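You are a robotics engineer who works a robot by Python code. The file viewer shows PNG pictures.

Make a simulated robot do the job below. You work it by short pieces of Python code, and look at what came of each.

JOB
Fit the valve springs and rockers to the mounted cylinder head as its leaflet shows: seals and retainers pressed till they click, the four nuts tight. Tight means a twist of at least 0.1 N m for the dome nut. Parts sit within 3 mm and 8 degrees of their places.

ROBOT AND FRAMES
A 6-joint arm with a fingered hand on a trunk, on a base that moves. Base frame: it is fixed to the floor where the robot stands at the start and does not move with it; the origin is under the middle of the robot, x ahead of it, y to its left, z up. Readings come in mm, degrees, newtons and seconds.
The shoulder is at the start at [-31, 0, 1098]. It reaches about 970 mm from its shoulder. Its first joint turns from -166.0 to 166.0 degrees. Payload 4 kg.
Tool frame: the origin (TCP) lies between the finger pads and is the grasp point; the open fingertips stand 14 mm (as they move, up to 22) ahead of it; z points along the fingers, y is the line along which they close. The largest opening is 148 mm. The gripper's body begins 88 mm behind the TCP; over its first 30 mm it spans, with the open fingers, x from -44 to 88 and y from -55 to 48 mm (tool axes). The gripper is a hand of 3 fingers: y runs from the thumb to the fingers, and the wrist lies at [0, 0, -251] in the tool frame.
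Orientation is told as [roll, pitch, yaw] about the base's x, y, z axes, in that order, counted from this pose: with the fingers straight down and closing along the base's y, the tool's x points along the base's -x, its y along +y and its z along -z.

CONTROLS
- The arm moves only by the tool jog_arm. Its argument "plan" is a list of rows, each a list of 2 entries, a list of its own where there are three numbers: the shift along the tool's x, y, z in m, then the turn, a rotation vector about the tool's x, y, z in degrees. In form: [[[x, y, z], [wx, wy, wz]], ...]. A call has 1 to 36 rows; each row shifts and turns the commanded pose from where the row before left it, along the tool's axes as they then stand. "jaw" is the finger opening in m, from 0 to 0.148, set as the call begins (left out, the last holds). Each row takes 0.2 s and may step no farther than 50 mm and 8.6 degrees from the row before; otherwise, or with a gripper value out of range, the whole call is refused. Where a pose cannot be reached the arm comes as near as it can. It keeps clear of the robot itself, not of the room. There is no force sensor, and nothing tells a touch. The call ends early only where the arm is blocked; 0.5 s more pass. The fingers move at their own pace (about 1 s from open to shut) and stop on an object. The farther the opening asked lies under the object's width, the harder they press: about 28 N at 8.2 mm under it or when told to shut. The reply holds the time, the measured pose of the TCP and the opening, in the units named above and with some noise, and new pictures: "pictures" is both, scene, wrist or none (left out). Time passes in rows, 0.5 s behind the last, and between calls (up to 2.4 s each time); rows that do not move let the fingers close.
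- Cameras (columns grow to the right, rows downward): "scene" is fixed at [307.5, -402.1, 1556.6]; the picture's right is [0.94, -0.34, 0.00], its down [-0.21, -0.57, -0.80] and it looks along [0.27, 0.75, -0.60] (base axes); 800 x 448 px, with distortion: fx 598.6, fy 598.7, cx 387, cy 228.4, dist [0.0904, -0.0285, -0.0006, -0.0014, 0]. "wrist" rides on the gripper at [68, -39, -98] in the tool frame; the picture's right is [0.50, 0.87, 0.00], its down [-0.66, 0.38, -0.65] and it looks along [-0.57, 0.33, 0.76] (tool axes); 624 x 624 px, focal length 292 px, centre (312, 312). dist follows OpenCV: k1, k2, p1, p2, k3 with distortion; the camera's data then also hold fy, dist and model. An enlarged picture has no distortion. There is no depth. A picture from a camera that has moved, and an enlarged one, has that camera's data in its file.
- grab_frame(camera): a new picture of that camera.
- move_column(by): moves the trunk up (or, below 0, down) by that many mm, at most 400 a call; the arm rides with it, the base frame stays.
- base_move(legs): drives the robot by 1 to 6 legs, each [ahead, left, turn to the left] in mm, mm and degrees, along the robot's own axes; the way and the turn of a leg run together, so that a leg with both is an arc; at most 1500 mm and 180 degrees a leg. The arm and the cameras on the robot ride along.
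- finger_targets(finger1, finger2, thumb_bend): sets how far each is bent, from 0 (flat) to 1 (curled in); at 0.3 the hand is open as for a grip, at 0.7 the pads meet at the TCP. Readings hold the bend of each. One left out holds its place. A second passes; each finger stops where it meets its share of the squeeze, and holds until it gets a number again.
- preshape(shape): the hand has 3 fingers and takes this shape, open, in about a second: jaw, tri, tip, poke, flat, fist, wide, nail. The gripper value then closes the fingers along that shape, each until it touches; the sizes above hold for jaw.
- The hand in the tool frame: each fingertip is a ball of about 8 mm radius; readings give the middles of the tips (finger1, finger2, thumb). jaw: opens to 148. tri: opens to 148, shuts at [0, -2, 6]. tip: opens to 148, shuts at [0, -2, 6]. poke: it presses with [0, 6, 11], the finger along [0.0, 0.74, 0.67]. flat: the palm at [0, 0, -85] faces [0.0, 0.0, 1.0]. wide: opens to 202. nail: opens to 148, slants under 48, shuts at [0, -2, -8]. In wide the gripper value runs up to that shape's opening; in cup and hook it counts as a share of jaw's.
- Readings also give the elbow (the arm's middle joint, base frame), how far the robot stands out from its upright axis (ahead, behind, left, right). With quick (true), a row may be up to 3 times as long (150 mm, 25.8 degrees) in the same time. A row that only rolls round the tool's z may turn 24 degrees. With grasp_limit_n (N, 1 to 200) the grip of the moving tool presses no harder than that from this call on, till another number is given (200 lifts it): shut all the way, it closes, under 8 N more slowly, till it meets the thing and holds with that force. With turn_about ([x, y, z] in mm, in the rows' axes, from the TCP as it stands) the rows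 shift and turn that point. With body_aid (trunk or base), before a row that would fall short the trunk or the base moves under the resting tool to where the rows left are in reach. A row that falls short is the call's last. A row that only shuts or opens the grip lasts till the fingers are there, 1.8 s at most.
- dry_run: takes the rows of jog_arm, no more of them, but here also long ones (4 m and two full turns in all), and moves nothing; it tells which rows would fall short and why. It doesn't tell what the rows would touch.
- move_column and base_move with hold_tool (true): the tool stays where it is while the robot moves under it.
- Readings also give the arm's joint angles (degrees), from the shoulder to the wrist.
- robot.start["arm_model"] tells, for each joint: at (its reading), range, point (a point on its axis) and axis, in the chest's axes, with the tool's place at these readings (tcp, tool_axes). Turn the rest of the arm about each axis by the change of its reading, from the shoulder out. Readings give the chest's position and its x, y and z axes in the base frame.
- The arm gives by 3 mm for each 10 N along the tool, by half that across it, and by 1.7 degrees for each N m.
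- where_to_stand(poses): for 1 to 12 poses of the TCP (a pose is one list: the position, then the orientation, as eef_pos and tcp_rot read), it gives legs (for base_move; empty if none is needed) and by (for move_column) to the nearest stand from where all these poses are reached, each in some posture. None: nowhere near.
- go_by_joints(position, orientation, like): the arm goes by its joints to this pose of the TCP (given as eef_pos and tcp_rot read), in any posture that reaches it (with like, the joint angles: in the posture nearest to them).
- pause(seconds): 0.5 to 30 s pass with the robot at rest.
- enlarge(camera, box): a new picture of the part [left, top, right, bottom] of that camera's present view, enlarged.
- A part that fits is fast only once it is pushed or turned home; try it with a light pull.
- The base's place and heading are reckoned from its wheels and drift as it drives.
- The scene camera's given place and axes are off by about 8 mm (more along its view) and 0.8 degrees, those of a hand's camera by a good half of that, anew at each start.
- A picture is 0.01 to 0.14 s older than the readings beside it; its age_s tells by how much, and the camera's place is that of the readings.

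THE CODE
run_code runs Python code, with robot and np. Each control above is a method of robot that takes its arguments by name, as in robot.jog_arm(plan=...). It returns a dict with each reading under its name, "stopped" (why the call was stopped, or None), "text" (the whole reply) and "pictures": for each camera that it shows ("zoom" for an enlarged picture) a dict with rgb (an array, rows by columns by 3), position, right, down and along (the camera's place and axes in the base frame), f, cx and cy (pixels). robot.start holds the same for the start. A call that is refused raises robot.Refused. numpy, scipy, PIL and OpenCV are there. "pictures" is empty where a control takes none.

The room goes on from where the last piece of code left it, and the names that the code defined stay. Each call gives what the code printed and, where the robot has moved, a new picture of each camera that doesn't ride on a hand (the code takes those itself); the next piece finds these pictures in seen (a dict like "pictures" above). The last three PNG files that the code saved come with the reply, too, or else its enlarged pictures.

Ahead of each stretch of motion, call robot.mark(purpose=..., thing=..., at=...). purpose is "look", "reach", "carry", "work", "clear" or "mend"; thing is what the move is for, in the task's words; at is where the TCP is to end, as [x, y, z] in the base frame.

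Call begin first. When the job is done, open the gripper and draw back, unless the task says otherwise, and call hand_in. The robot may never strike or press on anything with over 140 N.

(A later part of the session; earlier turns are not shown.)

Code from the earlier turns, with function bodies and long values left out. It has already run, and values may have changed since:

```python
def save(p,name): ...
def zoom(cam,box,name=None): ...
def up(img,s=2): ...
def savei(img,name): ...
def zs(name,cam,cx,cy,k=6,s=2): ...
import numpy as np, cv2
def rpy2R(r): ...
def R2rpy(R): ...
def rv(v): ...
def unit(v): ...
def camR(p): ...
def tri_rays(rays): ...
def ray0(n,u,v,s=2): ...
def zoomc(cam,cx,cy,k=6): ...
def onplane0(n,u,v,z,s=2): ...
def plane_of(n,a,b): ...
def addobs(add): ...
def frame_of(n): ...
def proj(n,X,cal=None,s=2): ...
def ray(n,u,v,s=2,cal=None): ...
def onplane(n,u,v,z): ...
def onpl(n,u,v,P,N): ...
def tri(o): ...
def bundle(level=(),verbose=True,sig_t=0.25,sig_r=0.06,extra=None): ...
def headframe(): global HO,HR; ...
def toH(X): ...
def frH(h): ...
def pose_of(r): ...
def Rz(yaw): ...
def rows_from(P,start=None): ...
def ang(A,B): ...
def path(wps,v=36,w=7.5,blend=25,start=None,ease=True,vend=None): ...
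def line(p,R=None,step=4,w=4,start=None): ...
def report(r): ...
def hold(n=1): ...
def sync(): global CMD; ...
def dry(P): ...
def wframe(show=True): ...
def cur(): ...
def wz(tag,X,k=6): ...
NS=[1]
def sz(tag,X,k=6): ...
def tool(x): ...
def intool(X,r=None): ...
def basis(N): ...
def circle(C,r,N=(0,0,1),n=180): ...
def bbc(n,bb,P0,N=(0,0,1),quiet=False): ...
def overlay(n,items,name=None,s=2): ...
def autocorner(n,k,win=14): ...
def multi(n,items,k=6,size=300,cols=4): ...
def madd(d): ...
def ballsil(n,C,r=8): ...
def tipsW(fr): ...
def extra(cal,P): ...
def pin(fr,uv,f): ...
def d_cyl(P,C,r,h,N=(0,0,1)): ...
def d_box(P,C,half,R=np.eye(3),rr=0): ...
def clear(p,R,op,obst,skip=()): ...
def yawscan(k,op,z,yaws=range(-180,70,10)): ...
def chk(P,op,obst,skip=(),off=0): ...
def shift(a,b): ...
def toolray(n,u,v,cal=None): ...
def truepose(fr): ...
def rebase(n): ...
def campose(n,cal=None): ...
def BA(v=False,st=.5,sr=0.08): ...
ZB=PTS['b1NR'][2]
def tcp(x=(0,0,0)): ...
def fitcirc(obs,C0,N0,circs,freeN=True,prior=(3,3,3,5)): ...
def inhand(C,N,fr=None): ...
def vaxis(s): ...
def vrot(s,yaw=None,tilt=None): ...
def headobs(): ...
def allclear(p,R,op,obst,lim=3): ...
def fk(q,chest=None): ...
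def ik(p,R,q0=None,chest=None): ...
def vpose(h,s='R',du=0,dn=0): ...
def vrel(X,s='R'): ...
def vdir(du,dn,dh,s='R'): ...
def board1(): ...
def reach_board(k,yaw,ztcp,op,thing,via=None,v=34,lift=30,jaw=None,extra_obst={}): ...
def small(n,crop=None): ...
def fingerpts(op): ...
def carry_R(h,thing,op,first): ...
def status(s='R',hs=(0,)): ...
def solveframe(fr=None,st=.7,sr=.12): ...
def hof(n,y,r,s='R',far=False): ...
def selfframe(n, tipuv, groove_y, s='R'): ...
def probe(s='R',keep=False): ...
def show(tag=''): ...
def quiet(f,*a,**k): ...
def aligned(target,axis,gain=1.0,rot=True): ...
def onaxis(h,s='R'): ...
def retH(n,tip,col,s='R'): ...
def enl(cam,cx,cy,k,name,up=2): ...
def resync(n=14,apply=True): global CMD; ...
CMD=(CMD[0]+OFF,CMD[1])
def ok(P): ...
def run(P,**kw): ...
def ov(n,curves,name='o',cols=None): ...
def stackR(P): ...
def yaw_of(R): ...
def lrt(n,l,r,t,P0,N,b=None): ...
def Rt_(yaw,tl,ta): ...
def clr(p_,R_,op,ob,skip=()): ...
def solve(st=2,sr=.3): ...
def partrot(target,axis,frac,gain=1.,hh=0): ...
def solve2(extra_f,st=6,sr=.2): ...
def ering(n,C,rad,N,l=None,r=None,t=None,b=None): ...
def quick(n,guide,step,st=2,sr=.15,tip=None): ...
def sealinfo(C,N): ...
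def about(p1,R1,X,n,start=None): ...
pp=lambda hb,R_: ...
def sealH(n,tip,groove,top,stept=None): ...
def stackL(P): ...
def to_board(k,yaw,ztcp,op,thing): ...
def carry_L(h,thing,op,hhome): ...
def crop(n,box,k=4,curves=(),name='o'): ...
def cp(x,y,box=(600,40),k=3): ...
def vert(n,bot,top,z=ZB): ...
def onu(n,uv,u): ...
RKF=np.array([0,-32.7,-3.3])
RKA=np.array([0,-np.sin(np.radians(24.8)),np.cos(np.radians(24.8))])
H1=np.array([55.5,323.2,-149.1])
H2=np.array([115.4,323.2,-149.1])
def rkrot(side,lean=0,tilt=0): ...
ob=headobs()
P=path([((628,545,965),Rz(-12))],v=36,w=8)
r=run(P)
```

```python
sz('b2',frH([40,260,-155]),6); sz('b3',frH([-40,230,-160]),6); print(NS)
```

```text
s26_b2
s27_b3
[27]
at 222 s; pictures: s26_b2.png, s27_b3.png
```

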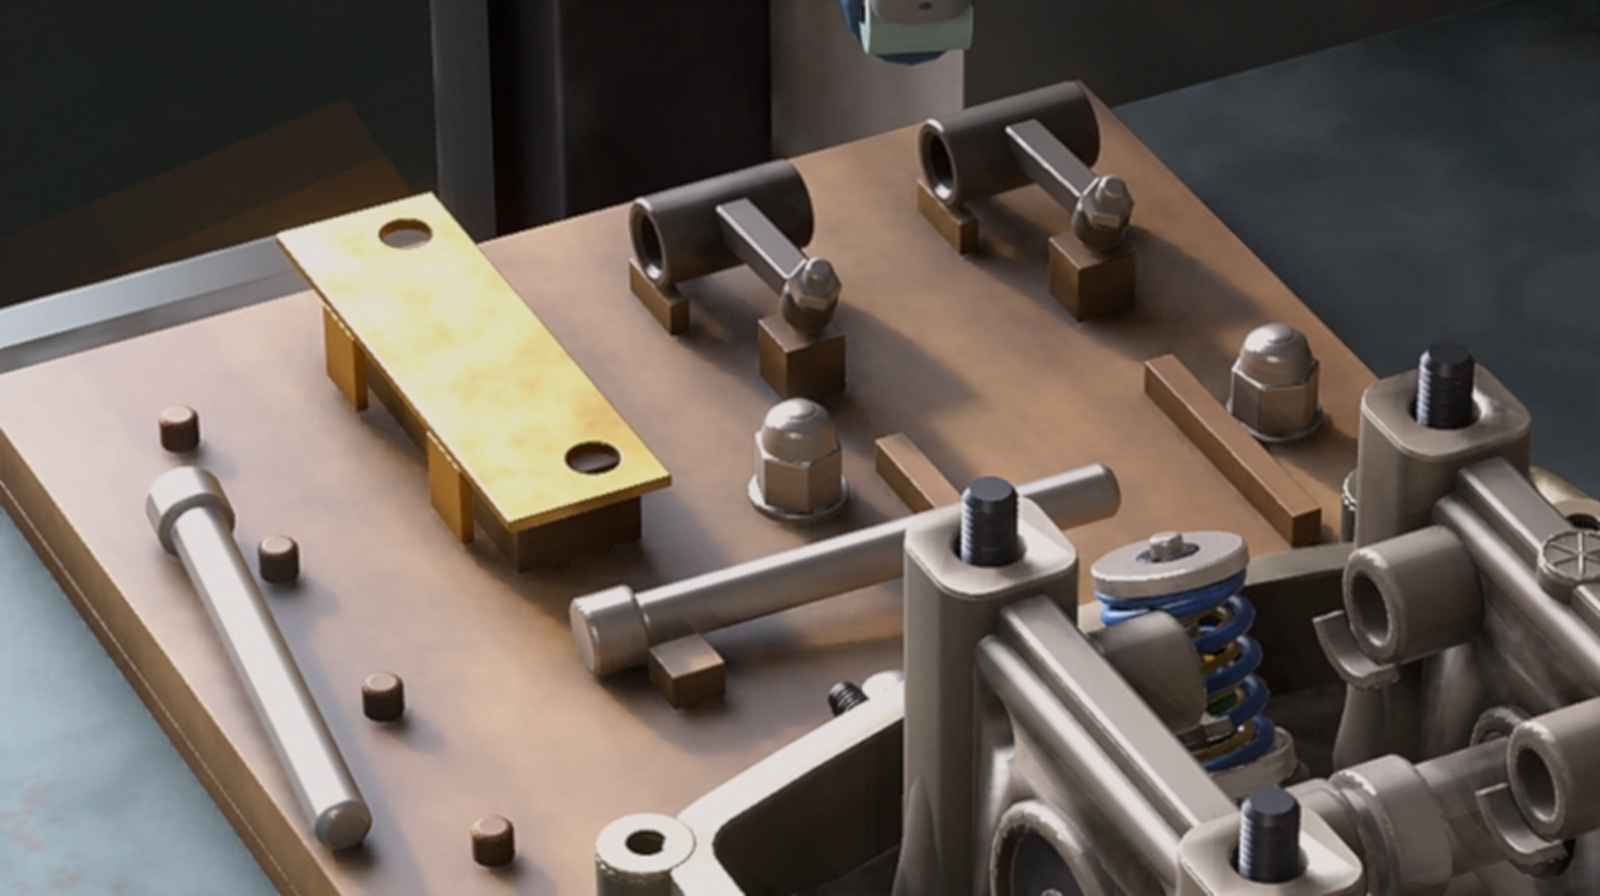

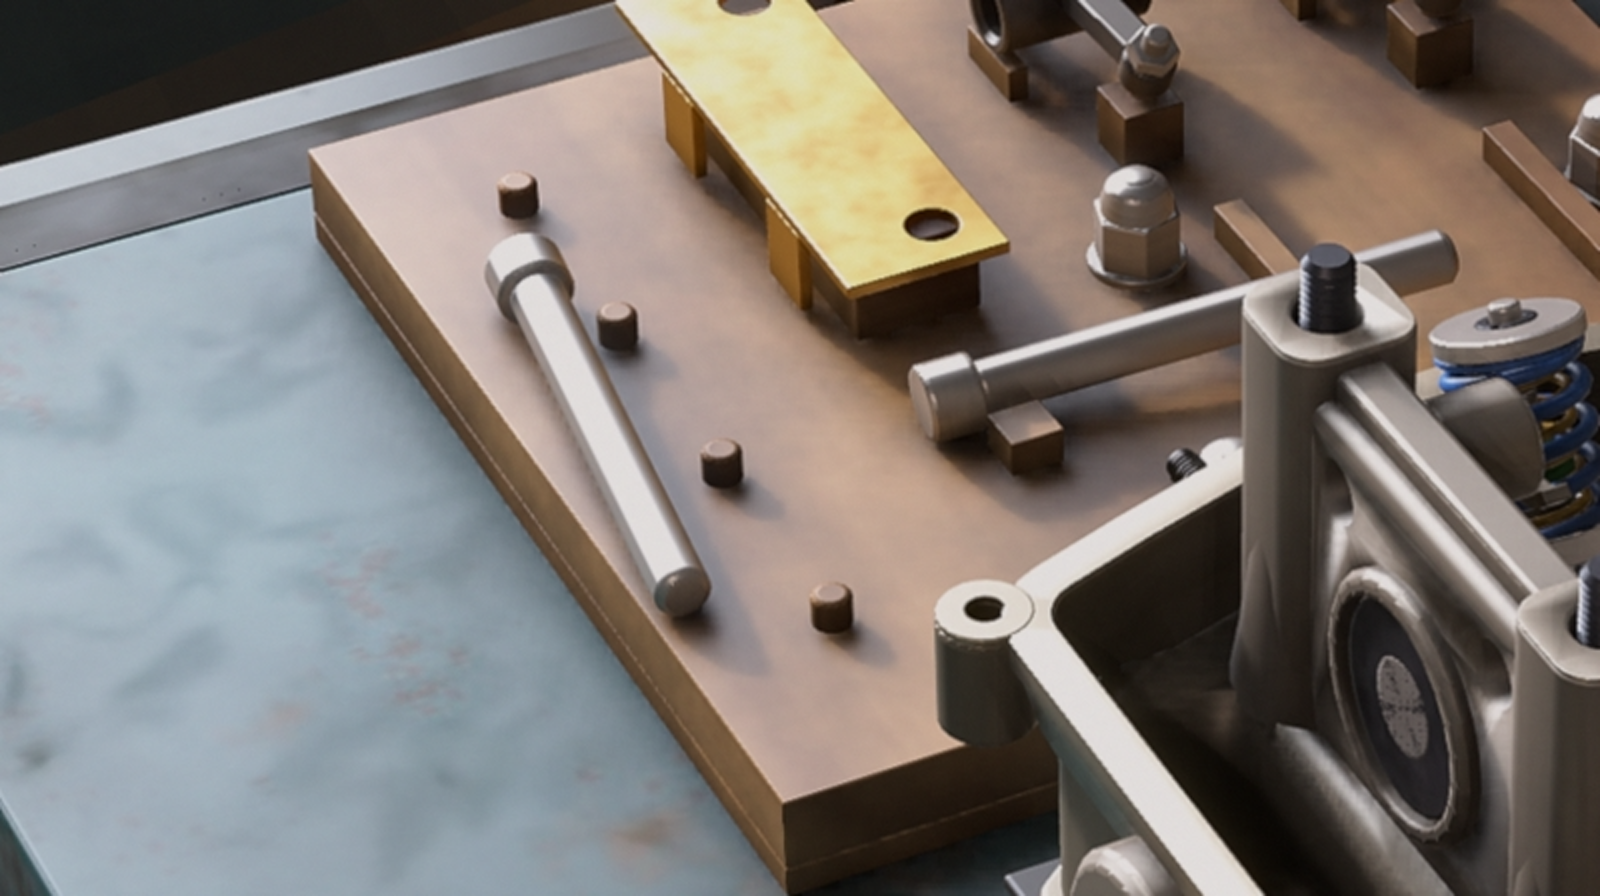

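```python
S='s26_b2'
pts={'screw1':{'w97_rk':(245,680),S:(819,266)},
 'adjblk1':{'w97_rk':(252,488),S:(787,351)},
 'adjblk1b':{'w97_rk':(408,514),S:(758,320)},
 'hubblk1':{'w97_rk':(683,403),S:(671,305)},
 'hubface1':{'w97_rk':(836,478),S:(649,241)},
 'plholeR':{'w97_c':(578,659),S:(593,457)},
 'plholeL':{'w97_c':(997,738),S:(405,233)},
 'plcNR':{'w97_c':(554,511),S:(511,522)},
 'plcFR':{'w97_c':(505,709),S:(670,477)},
 'plcNL':{'w97_c':(1117,626),S:(277,235)},
 'plcFL':{'w97_c':(1020,800),S:(432,192)},
 'peg1':{'w97_c':(1043,365),S:(178,413)},
 'peg2':{'w97_c':(786,306),S:(278,543)},
 'peg3':{'w97_c':(514,243),S:(382,682)},
 'peg4':{'w97_c':(224,180),S:(492,826)},
 'blk':{'w97_b':(760,177),S:(679,677)},
}
for k,o in pts.items():
    X=tri(o); X=X[0] if isinstance(X,tuple) else X
    print(k,np.round(X,1),toH(X).round(1),[ (proj(n,X)-np.array(uv)).round(0) for n,uv in o.items()])
```

```text
screw1 [640.9 619.8 849.3] [  56.2  282.3 -134. ] [array([  5., -11.]), array([ 4., -2.])]
adjblk1 [635.1 621.3 831. ] [  50.6  284.7 -152.3] [array([ 4., -9.]), array([ 3., -1.])]
adjblk1b [633.3 632.9 830.8] [  50.7  296.4 -152.5] [array([  5., -11.]), array([ 4., -2.])]
hubblk1 [621.7 649.7 825.6] [  41.6  314.7 -157.7] [array([ 5., -9.]), array([ 3., -1.])]
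hubface1 [620.4 658.1 834.8] [  41.5  323.2 -148.5] [array([  6., -10.]), array([ 4., -1.])]
plholeR [589.1 588.8 839.3] [   0.4  259.2 -144. ] [array([ 2., -4.]), array([ 4., -1.])]
plholeL [577.2 669.1 838.3] [   0.4  340.4 -145. ] [array([ 4., -3.]), array([4., 0.])]
plcNR [570.2 575.1 838.8] [ -20.3  248.5 -144.5] [array([ 2., -4.]), array([ 4., -0.])]
plcFR [600.7 580.2 838.3] [  10.7  249.  -145. ] [array([ 3., -5.]), array([ 5., -1.])]
plcNL [555.2 677.4 837.1] [ -20.2  351.8 -146.2] [array([ 4., -3.]), array([4., 1.])]
plcFL [585.5 680.9 838.3] [  10.3  350.9 -145. ] [array([ 3., -3.]), array([ 3., -0.])]
peg1 [527.9 645.8 824.2] [ -51.8  324.6 -159.1] [array([ 4., -3.]), array([3., 1.])]
peg2 [534.6 601.2 824.4] [ -51.6  279.5 -158.9] [array([ 2., -3.]), array([3., 0.])]
peg3 [541.3 556.8 824. ] [ -51.6  234.6 -159.3] [array([ 2., -3.]), array([2., 0.])]
peg4 [548.2 512.1 824.2] [ -51.3  189.4 -159.2] [array([ 2., -4.]), array([ 3., -0.])]
blk [588.9 540.2 825.6] [  -6.9  211.2 -157.8] [array([-0.,  0.]), array([-0.,  0.])]
at 222 s; pictures: none, as the robot has not moved
```

```python
n='w97_rk'
F0=toH(onplane(n,836,478,834.4)); print('face',F0)
Hc=F0+[14.5,0,0]
print('hub circle')
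for uv in [(716,452),(957,515),(790,424),(880,540)]: print((onu(n,uv,F0[0]+.5)-Hc).round(1))
for u in (-10,-8,-6):
    print('u',u)
    for uv in [(930,582),(997,558),(1022,568),(1000,535),(958,517)]: print('   ',(onu(n,uv,Hc[0]+u)-Hc).round(1))
    for uv in [(886,668),(945,645),(985,640)]: print('   far',[(onu(n,uv,Hc[0]+u+w)-Hc).round(1) for w in (6,8)])
print('arm',[(onu(n,uv,Hc[0]-3)-Hc).round(1) for uv in [(735,667),(347,622),(352,585),(645,617)]])
print('screw',(onu(n,(245,680),Hc[0])-Hc).round(1))
```

```text
face [  42.43  323.29 -148.91]
hub circle
[-14.   -7.9  -2.4]
[-14.    8.6   1.7]
[-14.    0.1  -9.9]
[-14.    0.6   8.3]
u -10
    [-10.    7.6   4.3]
    [-10.   15.   -1.9]
    [-10.   16.5  -0.8]
    [-10.   16.9  -6.1]
    [-10.   14.4  -8.2]
   far [array([-4. ,  6.6,  5.9]), array([-2. ,  9.2,  1.4])]
   far [array([-4. , 13.1,  0.5]), array([-2. , 15.8, -4.2])]
   far [array([-4. , 16.9, -1.5]), array([-2. , 19.7, -6.2])]
u -8
    [-8.  10.4 -0.6]
    [-8.  17.9 -6.9]
    [-8.  19.4 -5.8]
    [ -8.   19.8 -11.2]
    [ -8.   17.3 -13.3]
   far [array([-2. ,  9.2,  1.4]), array([ 0. , 11.8, -3.1])]
   far [array([-2. , 15.8, -4.2]), array([ 0. , 18.5, -8.8])]
   far [array([-2. , 19.7, -6.2]), array([  0. ,  22.5, -10.9])]
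u -6
    [-6.  13.1 -5.4]
    [ -6.   20.8 -11.8]
    [ -6.   22.4 -10.7]
    [ -6.   22.8 -16.3]
    [ -6.   20.2 -18.4]
   far [array([ 0. , 11.8, -3.1]), array([ 2. , 14.3, -7.6])]
   far [array([ 0. , 18.5, -8.8]), array([  2. ,  21.2, -13.4])]
   far [array([  0. ,  22.5, -10.9]), array([  2. ,  25.3, -15.5])]
arm [array([-3. , -4.7,  7.5]), array([ -3. , -33.8,  10.2]), array([ -3. , -32.1,   4.2]), array([-3. , -9.7,  1.7])]
screw [ -0.  -41.1  15.2]
at 222 s; pictures: none, as the robot has not moved
```

```python
def az_line(n,uv):
    o,d=ray(n,*uv); return o[:2],unit(d[:2])
def inter(a,b):
    t=np.linalg.solve(np.c_[a[1],-b[1]],b[0]-a[0]); return a[0]+a[1]*t[0]
for w,s in [((1248,905),(773,80)),((1100,735),(773,80)),((1248,745),(492,80)),((1200,590),(435,80))]:
    print(w,s,inter(az_line('w97',w),az_line(S,s)).round(0))
print('wall corner candidates',[az_line(S,(963,60))])
print('table edge',onplane('w97',1195,0,801),onplane('w97',836,645,801),onplane(S,1120,105,801),onplane(S,1500,5,801))
print('board corner',onplane('w97',1126,100,ZB),onplane('w97',836,638,ZB))
```

```text
(1248, 905) (773, 80) [702. 844.]
(1100, 735) (773, 80) [693. 817.]
(1248, 745) (492, 80) [573. 591.]
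(1200, 590) (435, 80) [617. 801.]
wall corner candidates [(array([ 311.36, -408.74]), array([0.33, 0.95]))]
table edge [468.72 687.09 801.  ] [741.53 727.22 801.  ] [736.58 724.75 801.  ] [822.82 736.23 801.  ]
board corner [497.42 674.91 819.61] [723.35 710.11 819.61]
at 222 s; pictures: none, as the robot has not moved
```

```python
H1=np.array([56.2,323.2,-148.9]); H2=H1+[60,0,0]
def rkrot(side,lean=0,tilt=0,yaw=54):
    B=HR if side=='R' else HR@rv([0,0,180])
    return B@rv([0,-lean,0])@rv([tilt,0,0])@Rz(yaw)
Rp=rkrot('R'); pg=frH(H1+[0,-36.1,4])-Rp@[0,0,6]; print(pg)
P=path([(pg+[0,0,30],Rp)],v=30,w=8)
chk(P,31,ob)
robot.mark(purpose='reach',thing='first rocker',at=pg.round().tolist())
r=run(P)
r=robot.finger_targets(finger1=0.64,finger2=0.43,thumb_bend=0.64); LAST=r; print(r['text']); wframe()
```

```text
[640.19 624.53 844.41]
rows 11 least clearance (47.0, 'rim:f3.0', 0)
t 225.1 pos [637.9 623.9 874.4] rot [-0.1, 0.2, 62.4] grip 32.1 | meas-cmd (tool) [1.62 1.74 0.01] [0.1  0.2  0.03] stopped None
time_s: 226.3
eef_pos: [637.9, 624.0, 874.5]
tcp_rot: [-0.1, 0.2, 62.3]
grip_width: 11.3
shape: fingers
bend: [0.69, 0.56, 0.63]
fingertips: [[15.4, 8.5, -5.0], [-32.2, 18.9, -3.3], [-0.4, -11.8, -6.0]]
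joint angles: [-46.3, 57.8, 0.0, 49.6, -7.2, 66.7, -103.3]
elbow: [418.8, 378.0, 1228.0]
trunk travel left (down, up): [-250.0, 67.0]
robot x, y, heading: [194.4, 128.7, 0.2]
stands out: [509.0, 293.0, 570.0, 260.0]
chest position: [132.7, 131.9, 1103.8]
chest axes: [[0.988, 0.0039, -0.1542], [-0.0039, 1.0, 0.0], [0.1542, 0.0006, 0.988]]
frame w98
at 226 s; pictures: scene, w98.png
```

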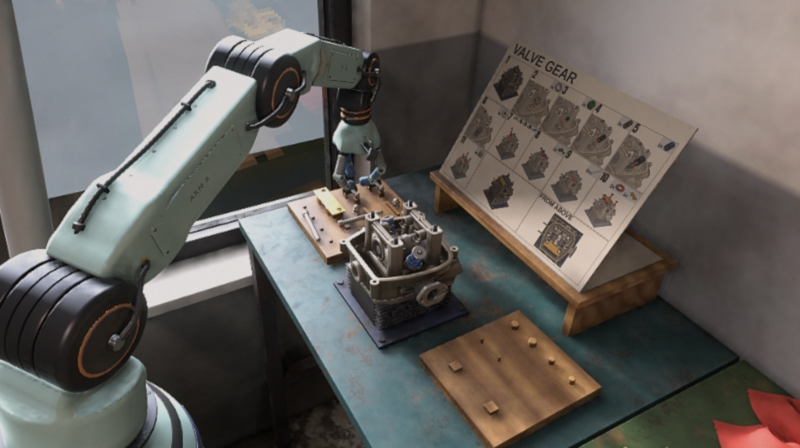

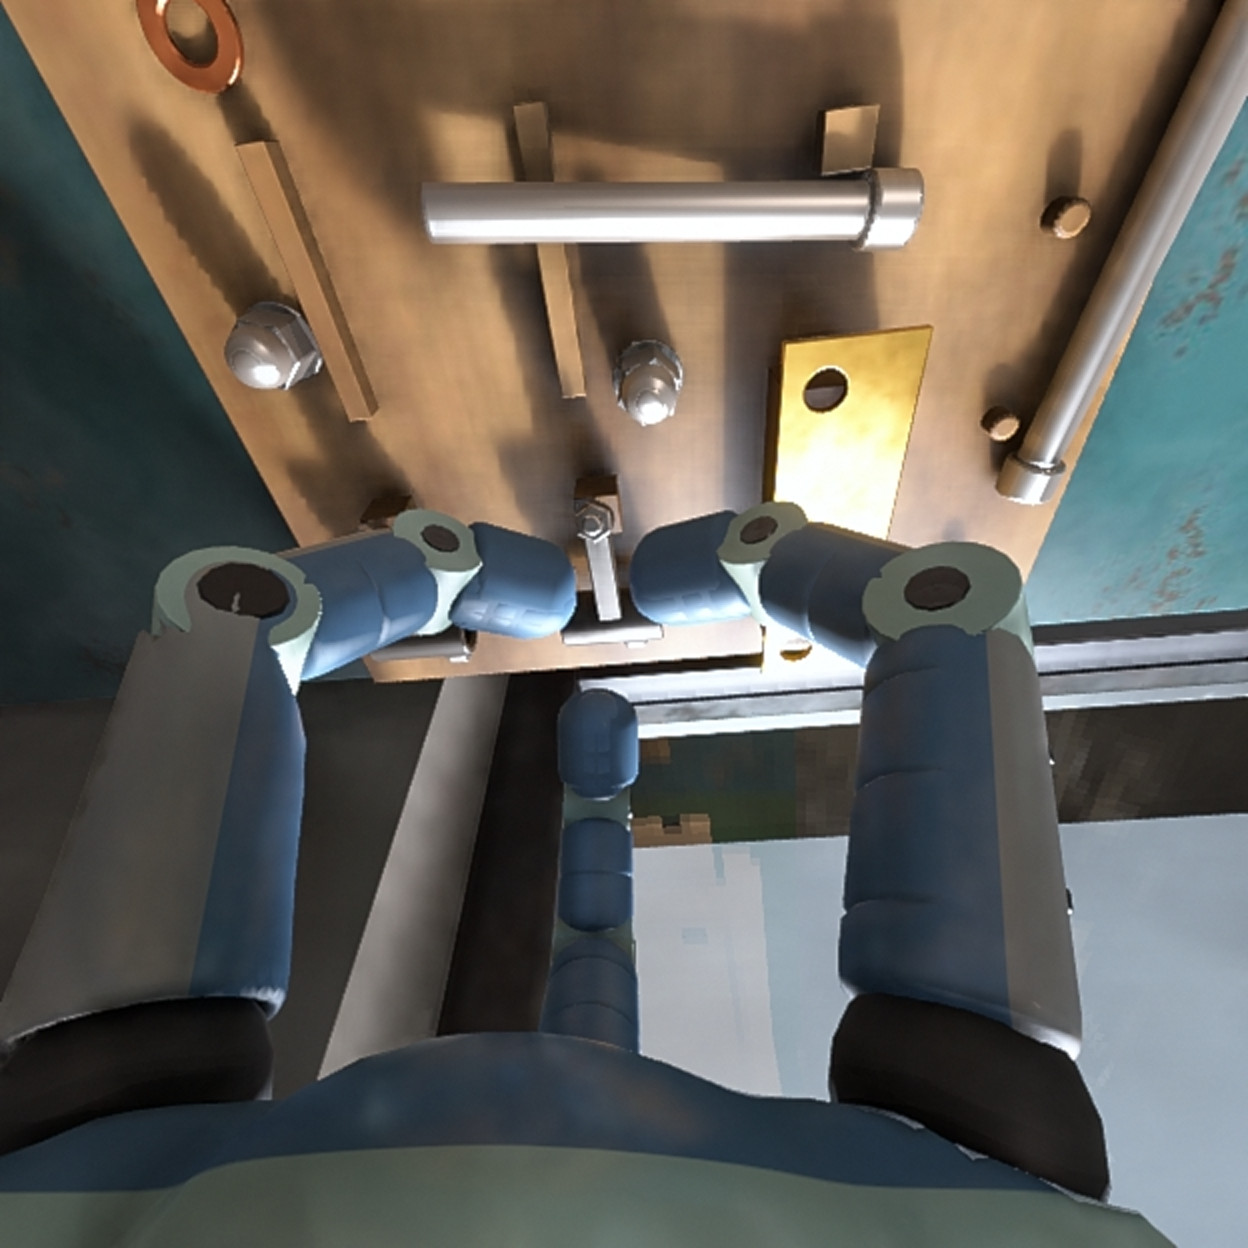

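```python
r=robot.pause(seconds=0.5); LAST=r; print(r['text']); wframe()
```

```text
time_s: 226.8
eef_pos: [637.9, 624.0, 874.6]
tcp_rot: [-0.1, 0.2, 62.3]
grip_width: 6.6
shape: fingers
bend: [0.7, 0.54, 0.64]
fingertips: [[13.1, 8.2, -3.9], [-34.4, 20.1, -2.5], [0.9, -8.8, -6.9]]
joint angles: [-46.3, 57.8, 0.0, 49.6, -7.2, 66.7, -103.3]
elbow: [418.8, 378.0, 1228.0]
trunk travel left (down, up): [-250.0, 67.0]
robot x, y, heading: [194.4, 128.7, 0.2]
stands out: [507.0, 293.0, 571.0, 260.0]
chest position: [132.7, 131.9, 1103.8]
chest axes: [[0.988, 0.0039, -0.1542], [-0.0039, 1.0, 0.0], [0.1542, 0.0006, 0.988]]
frame w99
at 227 s; pictures: scene, w99.png
```

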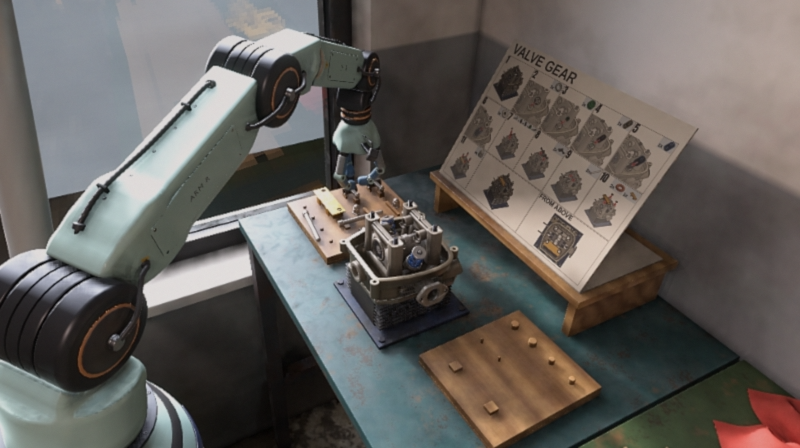

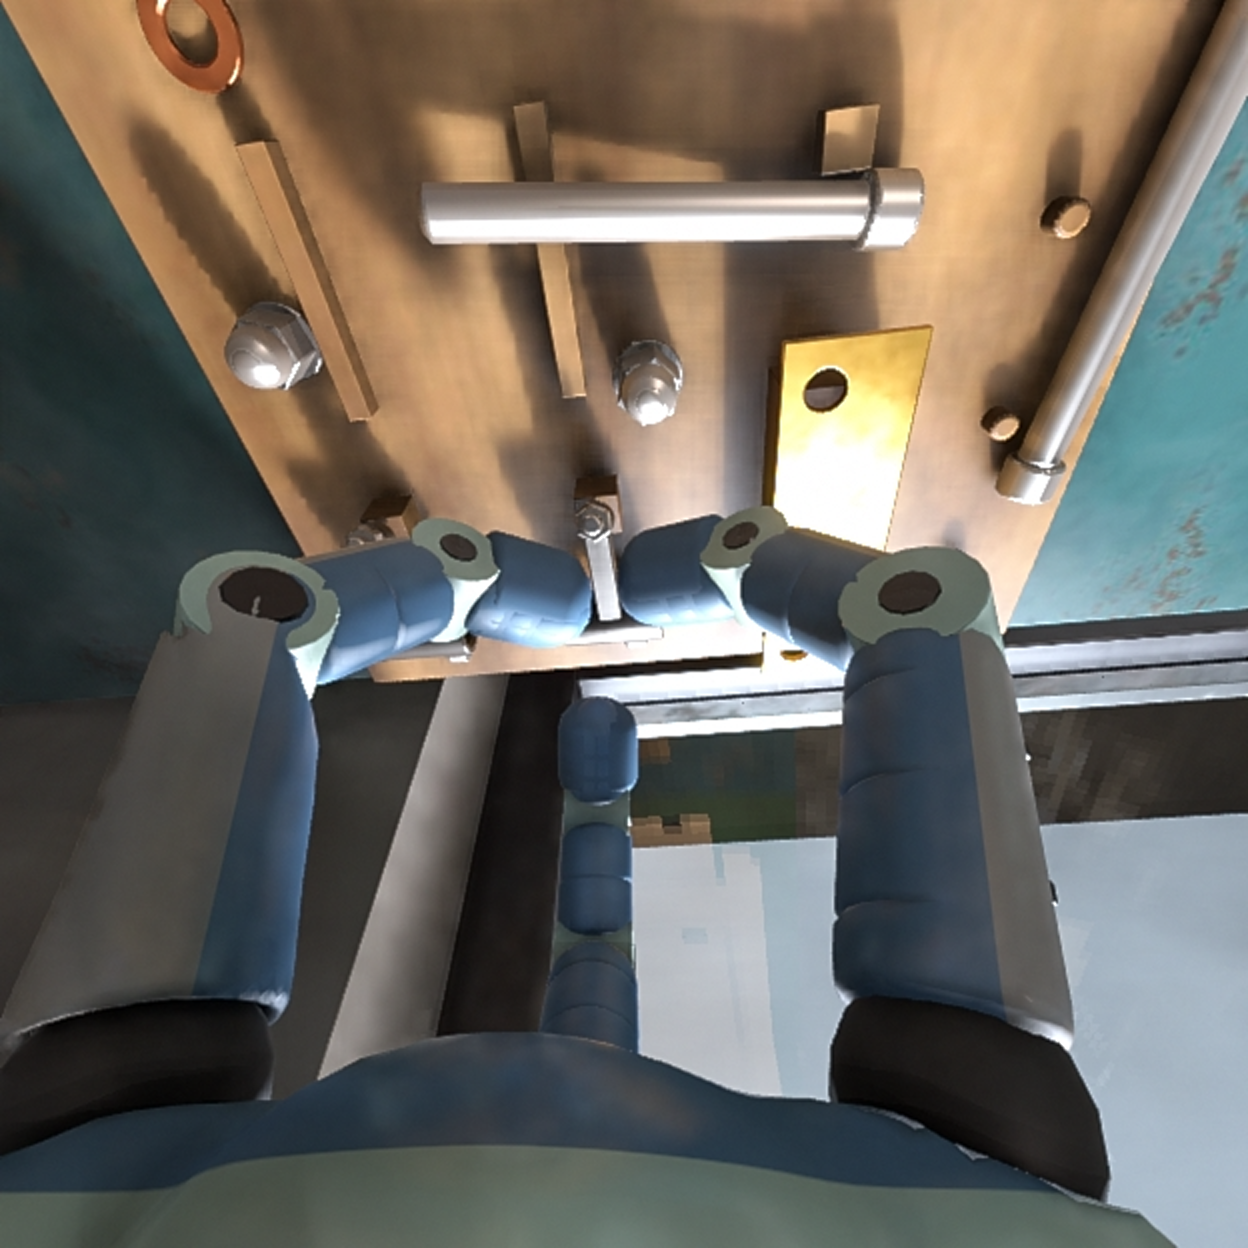

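```python
def rkmodel(Hc,Rr):
    """curves of a rocker with hub centre Hc (base frame), axes Rr (u,v,z with arm toward -v)"""
    T=lambda P:Hc+np.asarray(P,float)@Rr.T; u=Rr[:,0]; a=Rr@RKA; F=T(RKF)
    return [circle(Hc-u*14.5,8.2,u),circle(Hc+u*14.5,8.2,u),circle(F+a*19.9,2.2,a),circle(F+a*12.2,4.7,a),circle(F+a*3.5,4.7,a),T([[-3,-32,10],[-3,-4.5,7.4],[3,-4.5,7.4],[3,-32,10]])]
wz('a',frH(H1+[0,-20,5]),5); ov(cur()+'_a',rkmodel(frH(H1),HR))
print('reveal',inter(az_line('w99',(330,1030)),az_line(S,(963,60))), inter(az_line('w99',(440,1030)),az_line(S,(773,60))))
```

```text
reveal [698.59 710.34] [702.8  846.99]
at 227 s; pictures: w99_a.png, o.png
```

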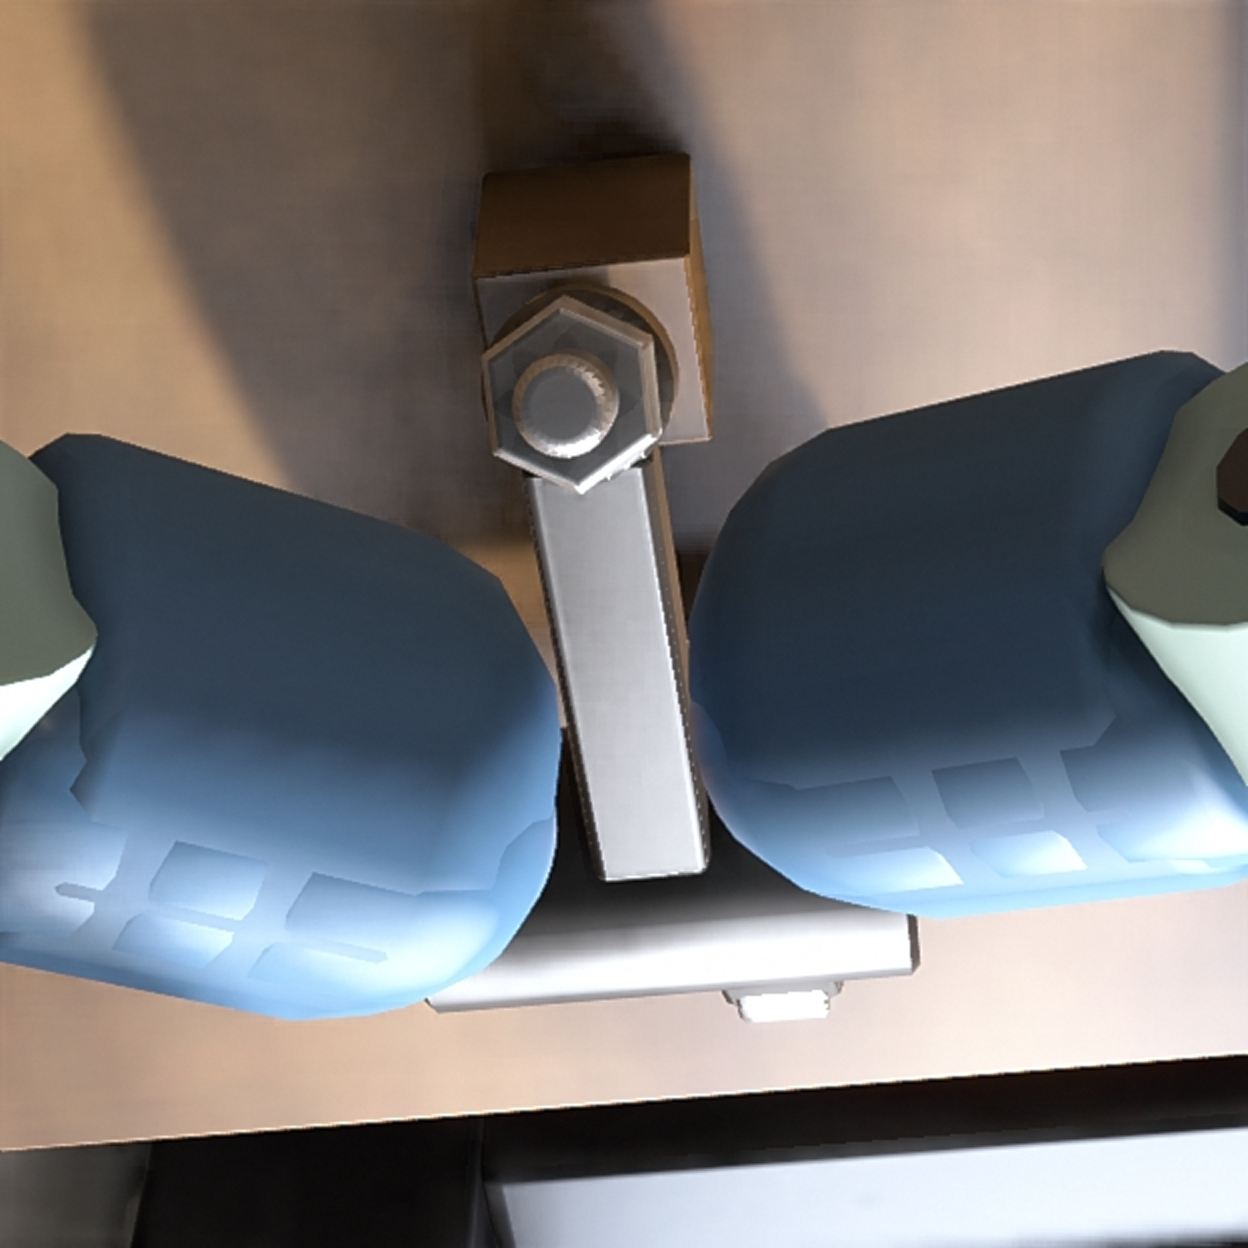

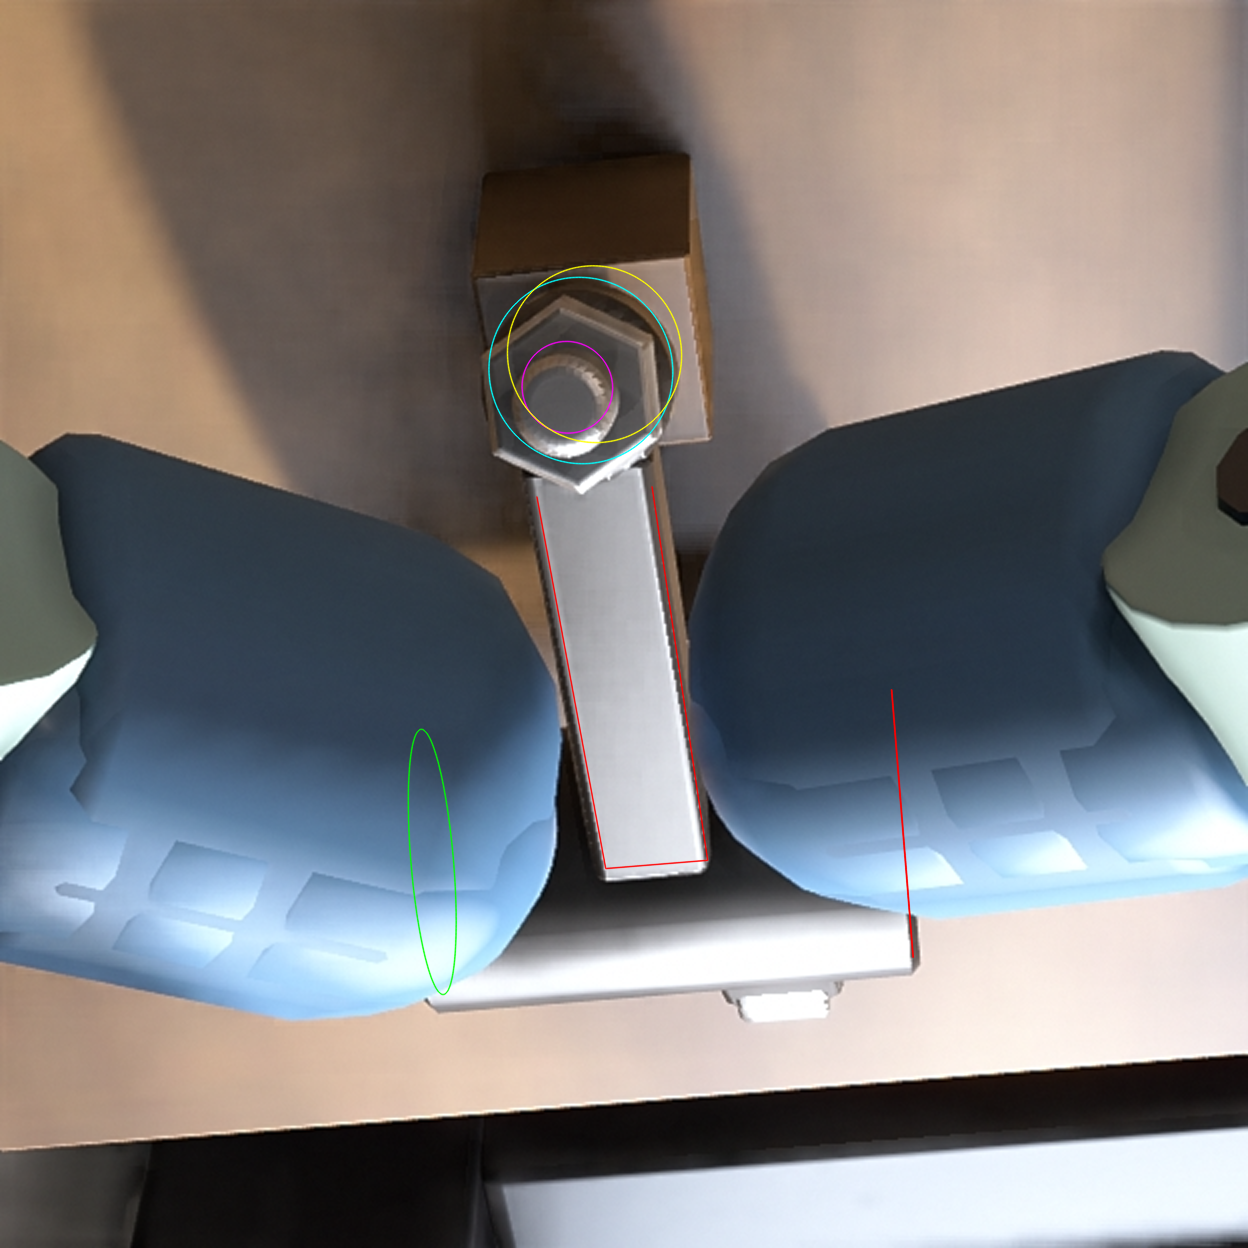

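```python
H1=H1+[0.3,0.9,0]
pg=frH(H1+[0,-36.1,4])-Rp@[0,0,6]
r=run([(pg+[0,0,27],Rp)],grasp_limit_n=12); print(r['bend'],r['fingertips'])
r=robot.finger_targets(finger1=0.62,finger2=0.43,thumb_bend=0.62); LAST=r; print(r['bend'],r['fingertips'],r['time_s']); wframe()
```

```text
t 227.5 pos [638.9 624.9 871.8] rot [-0.2, 0.2, 62.3] grip 3.3 | meas-cmd (tool) [ 1.18  1.03 -0.39] [0.2  0.2  0.13] stopped None
[0.71, 0.5, 0.65] [[10.1, 5.8, -0.3], [-40.3, 23.3, 1.6], [-0.1, -8.8, -5.7]]
[0.62, 0.43, 0.62] [[20.5, 11.6, 6.1], [-50.0, 28.5, 5.6], [0.5, -22.9, 6.7]] 228.6
frame w100
at 229 s; pictures: scene, w100.png
```

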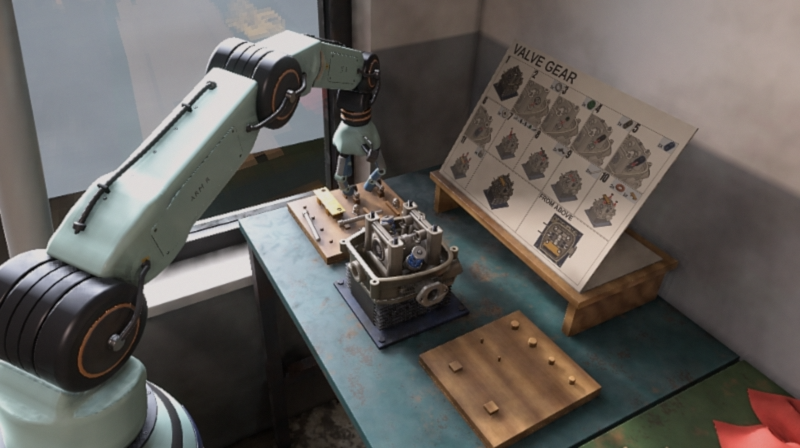

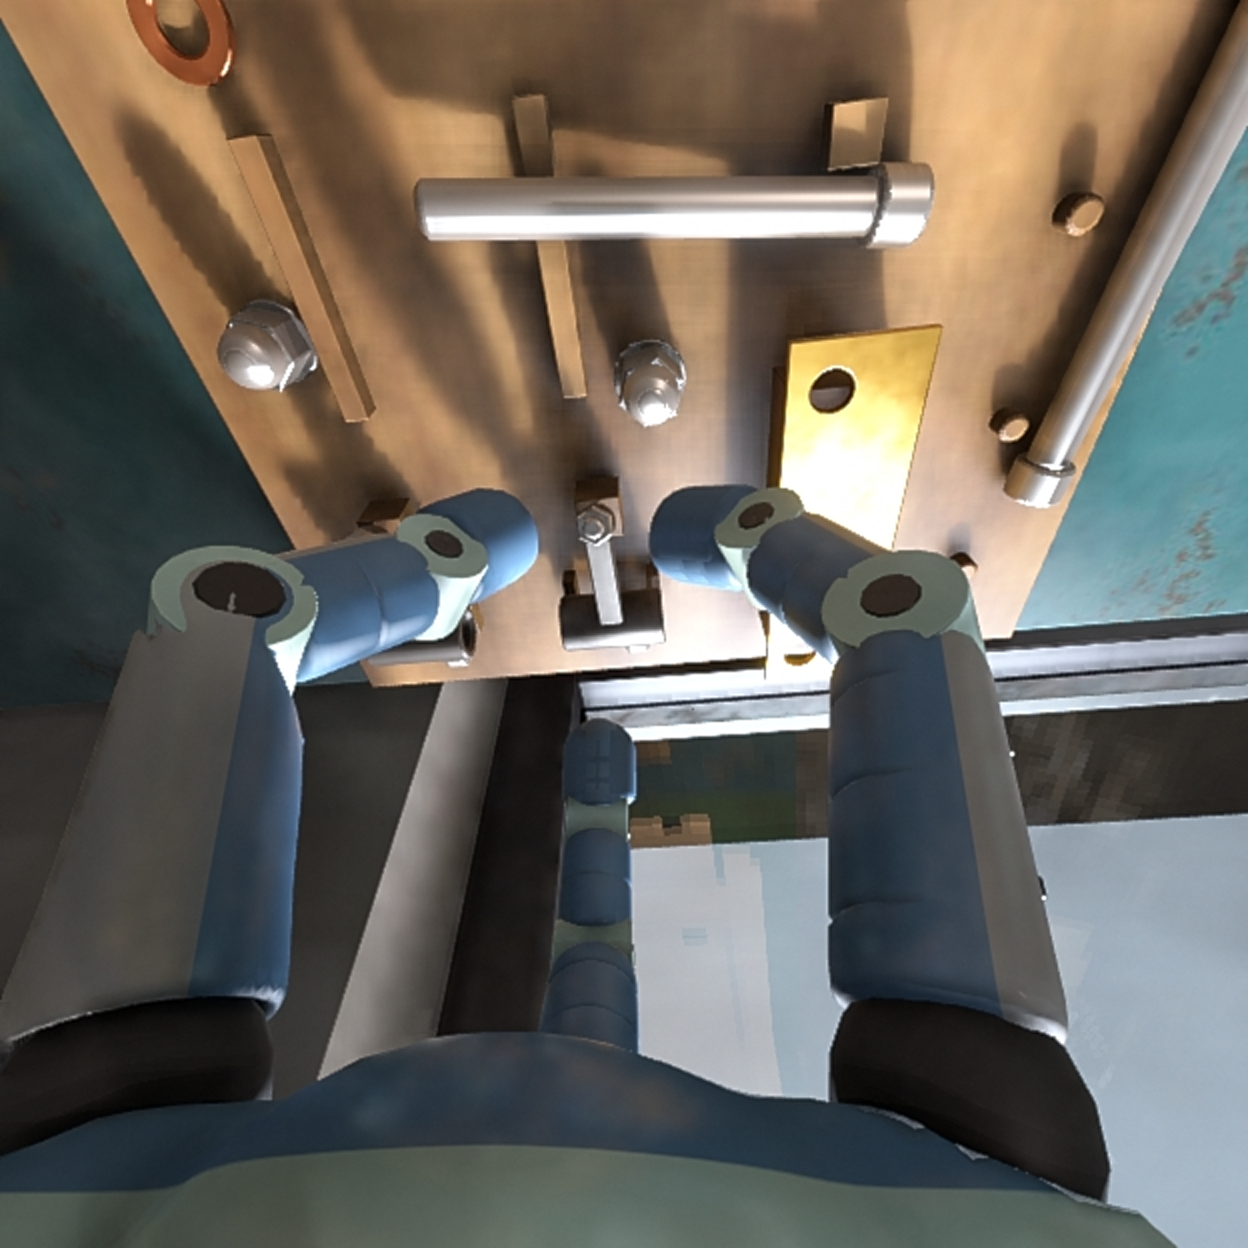

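```python
SHAPE='jaw'
r=run(line(pg,Rp,step=7)); wframe(False); wz('a',frH(H1+[0,-15,5]),4); sz('r',frH(H1+[0,-15,10]),6)
```

```text
t 229.9 pos [637.7 624.6 843.2] rot [-0.1, 0.2, 62.3] grip 24.5 | meas-cmd (tool) [2.   1.96 1.21] [0.1  0.2  0.13] stopped None
frame w101
s28_r
at 230 s; pictures: scene, w101_a.png, s28_r.png
```

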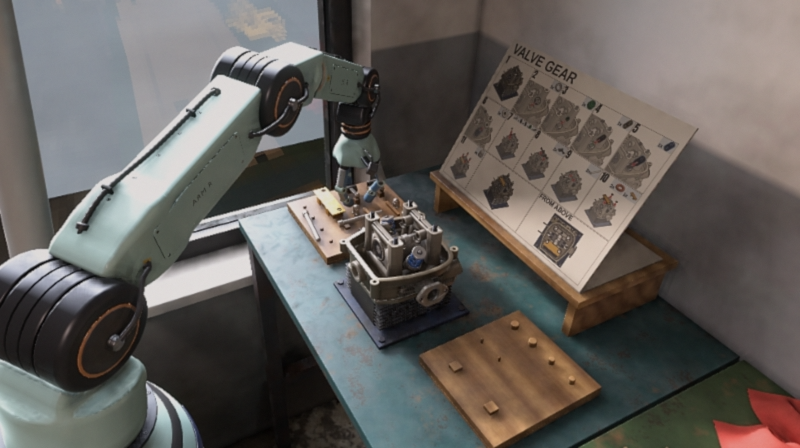

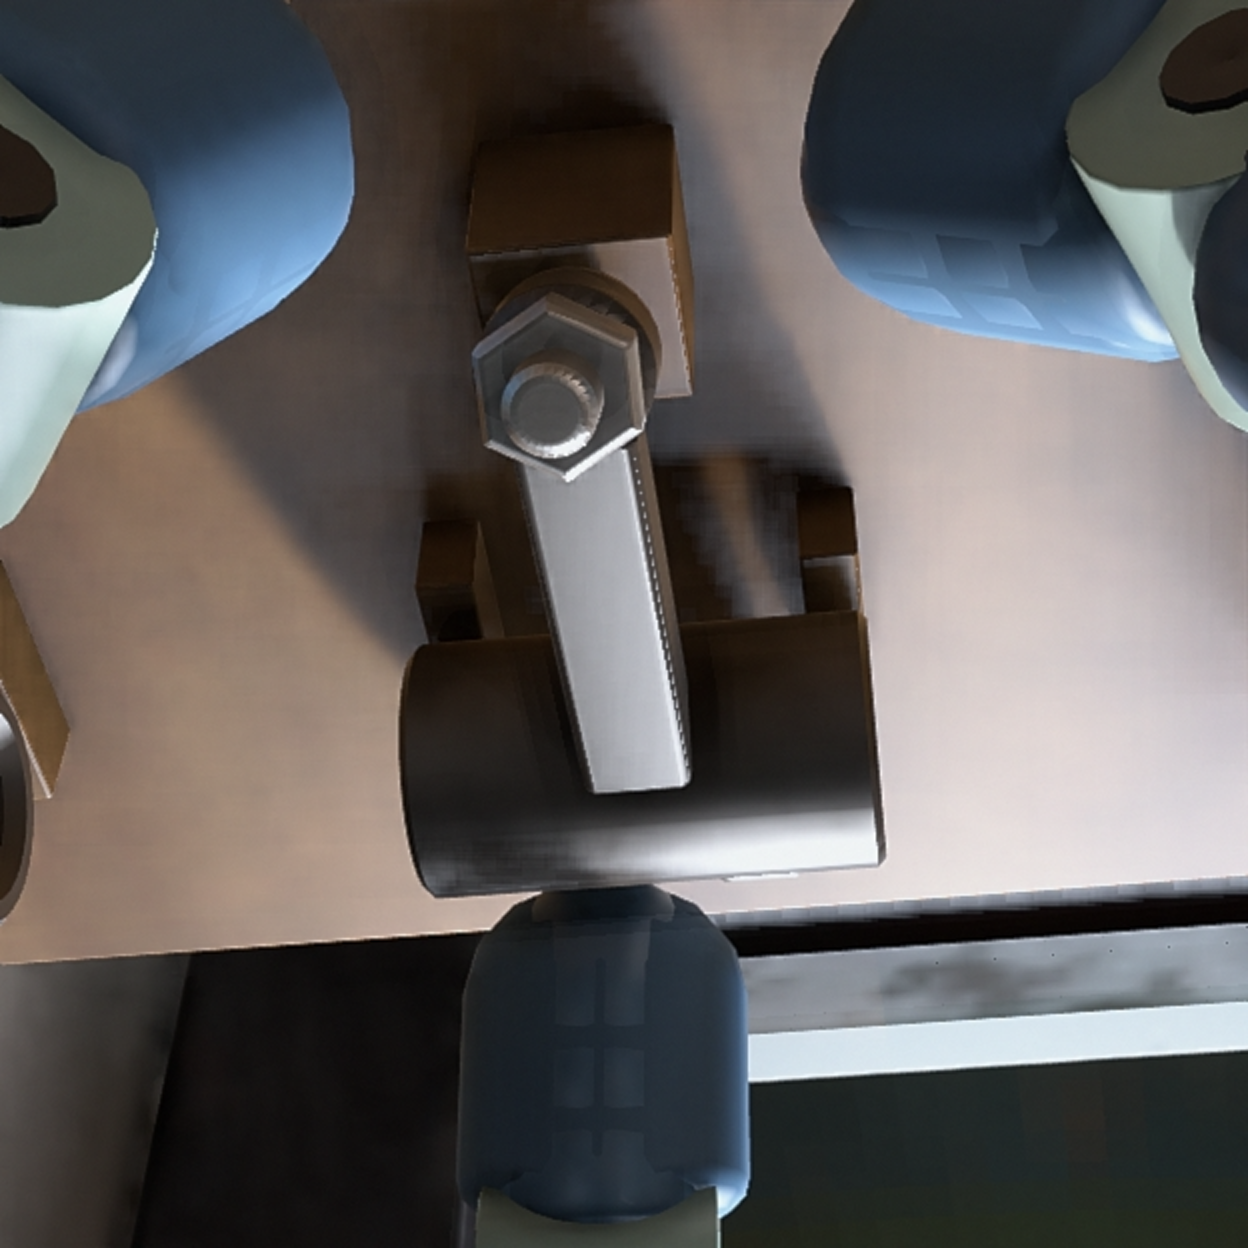

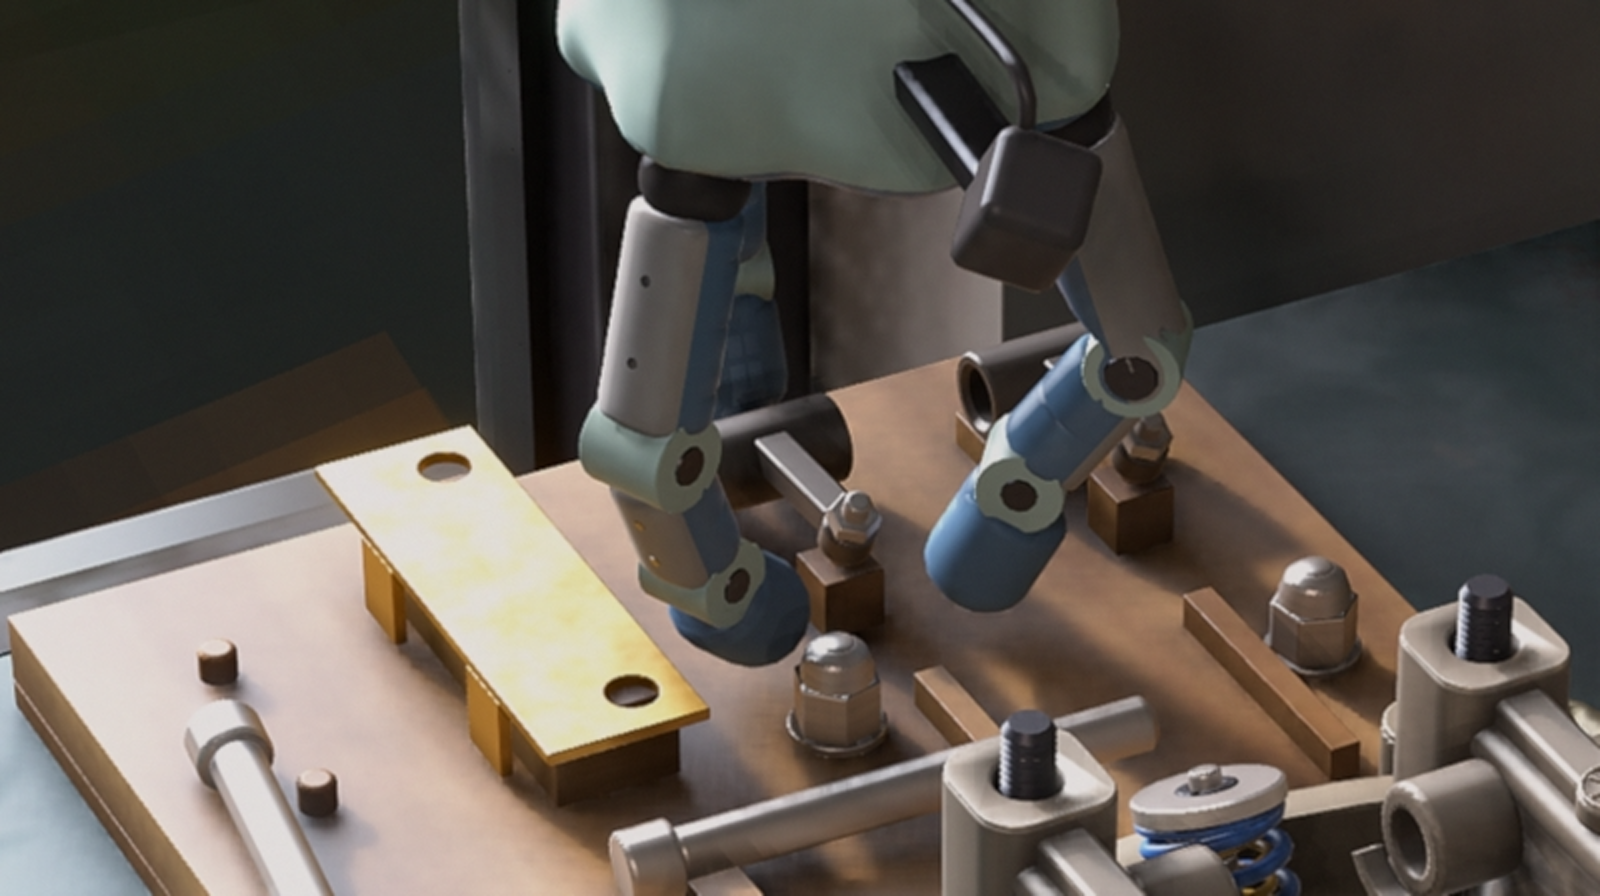

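```python
n=cur()+'_a'; pt,Rt=truepose(cur()); print(pt-CMD[0])
tips=[pt+Rt@np.array(t) for t in LAST['fingertips']]
ov(n,rkmodel(frH(H1),HR)+[circle(t,8,unit(t-campose(cur())[0])) for t in tips]+[pt+Rt@[0,0,6]])
zs=frH(H1+RKF+RKA*19.9)[2]
print('screw top',toH(onplane(n,549,408,zs))-(H1+RKF+RKA*19.9),'arm',toH(onplane(n,640,788,frH(H1)[2]+7.4))-H1-[0,-4.5,7.4])
```

```text
[0. 0. 0.]
screw top [0.6  1.17 0.  ] arm [0.47 1.76 0.  ]
at 230 s; pictures: o.png
```

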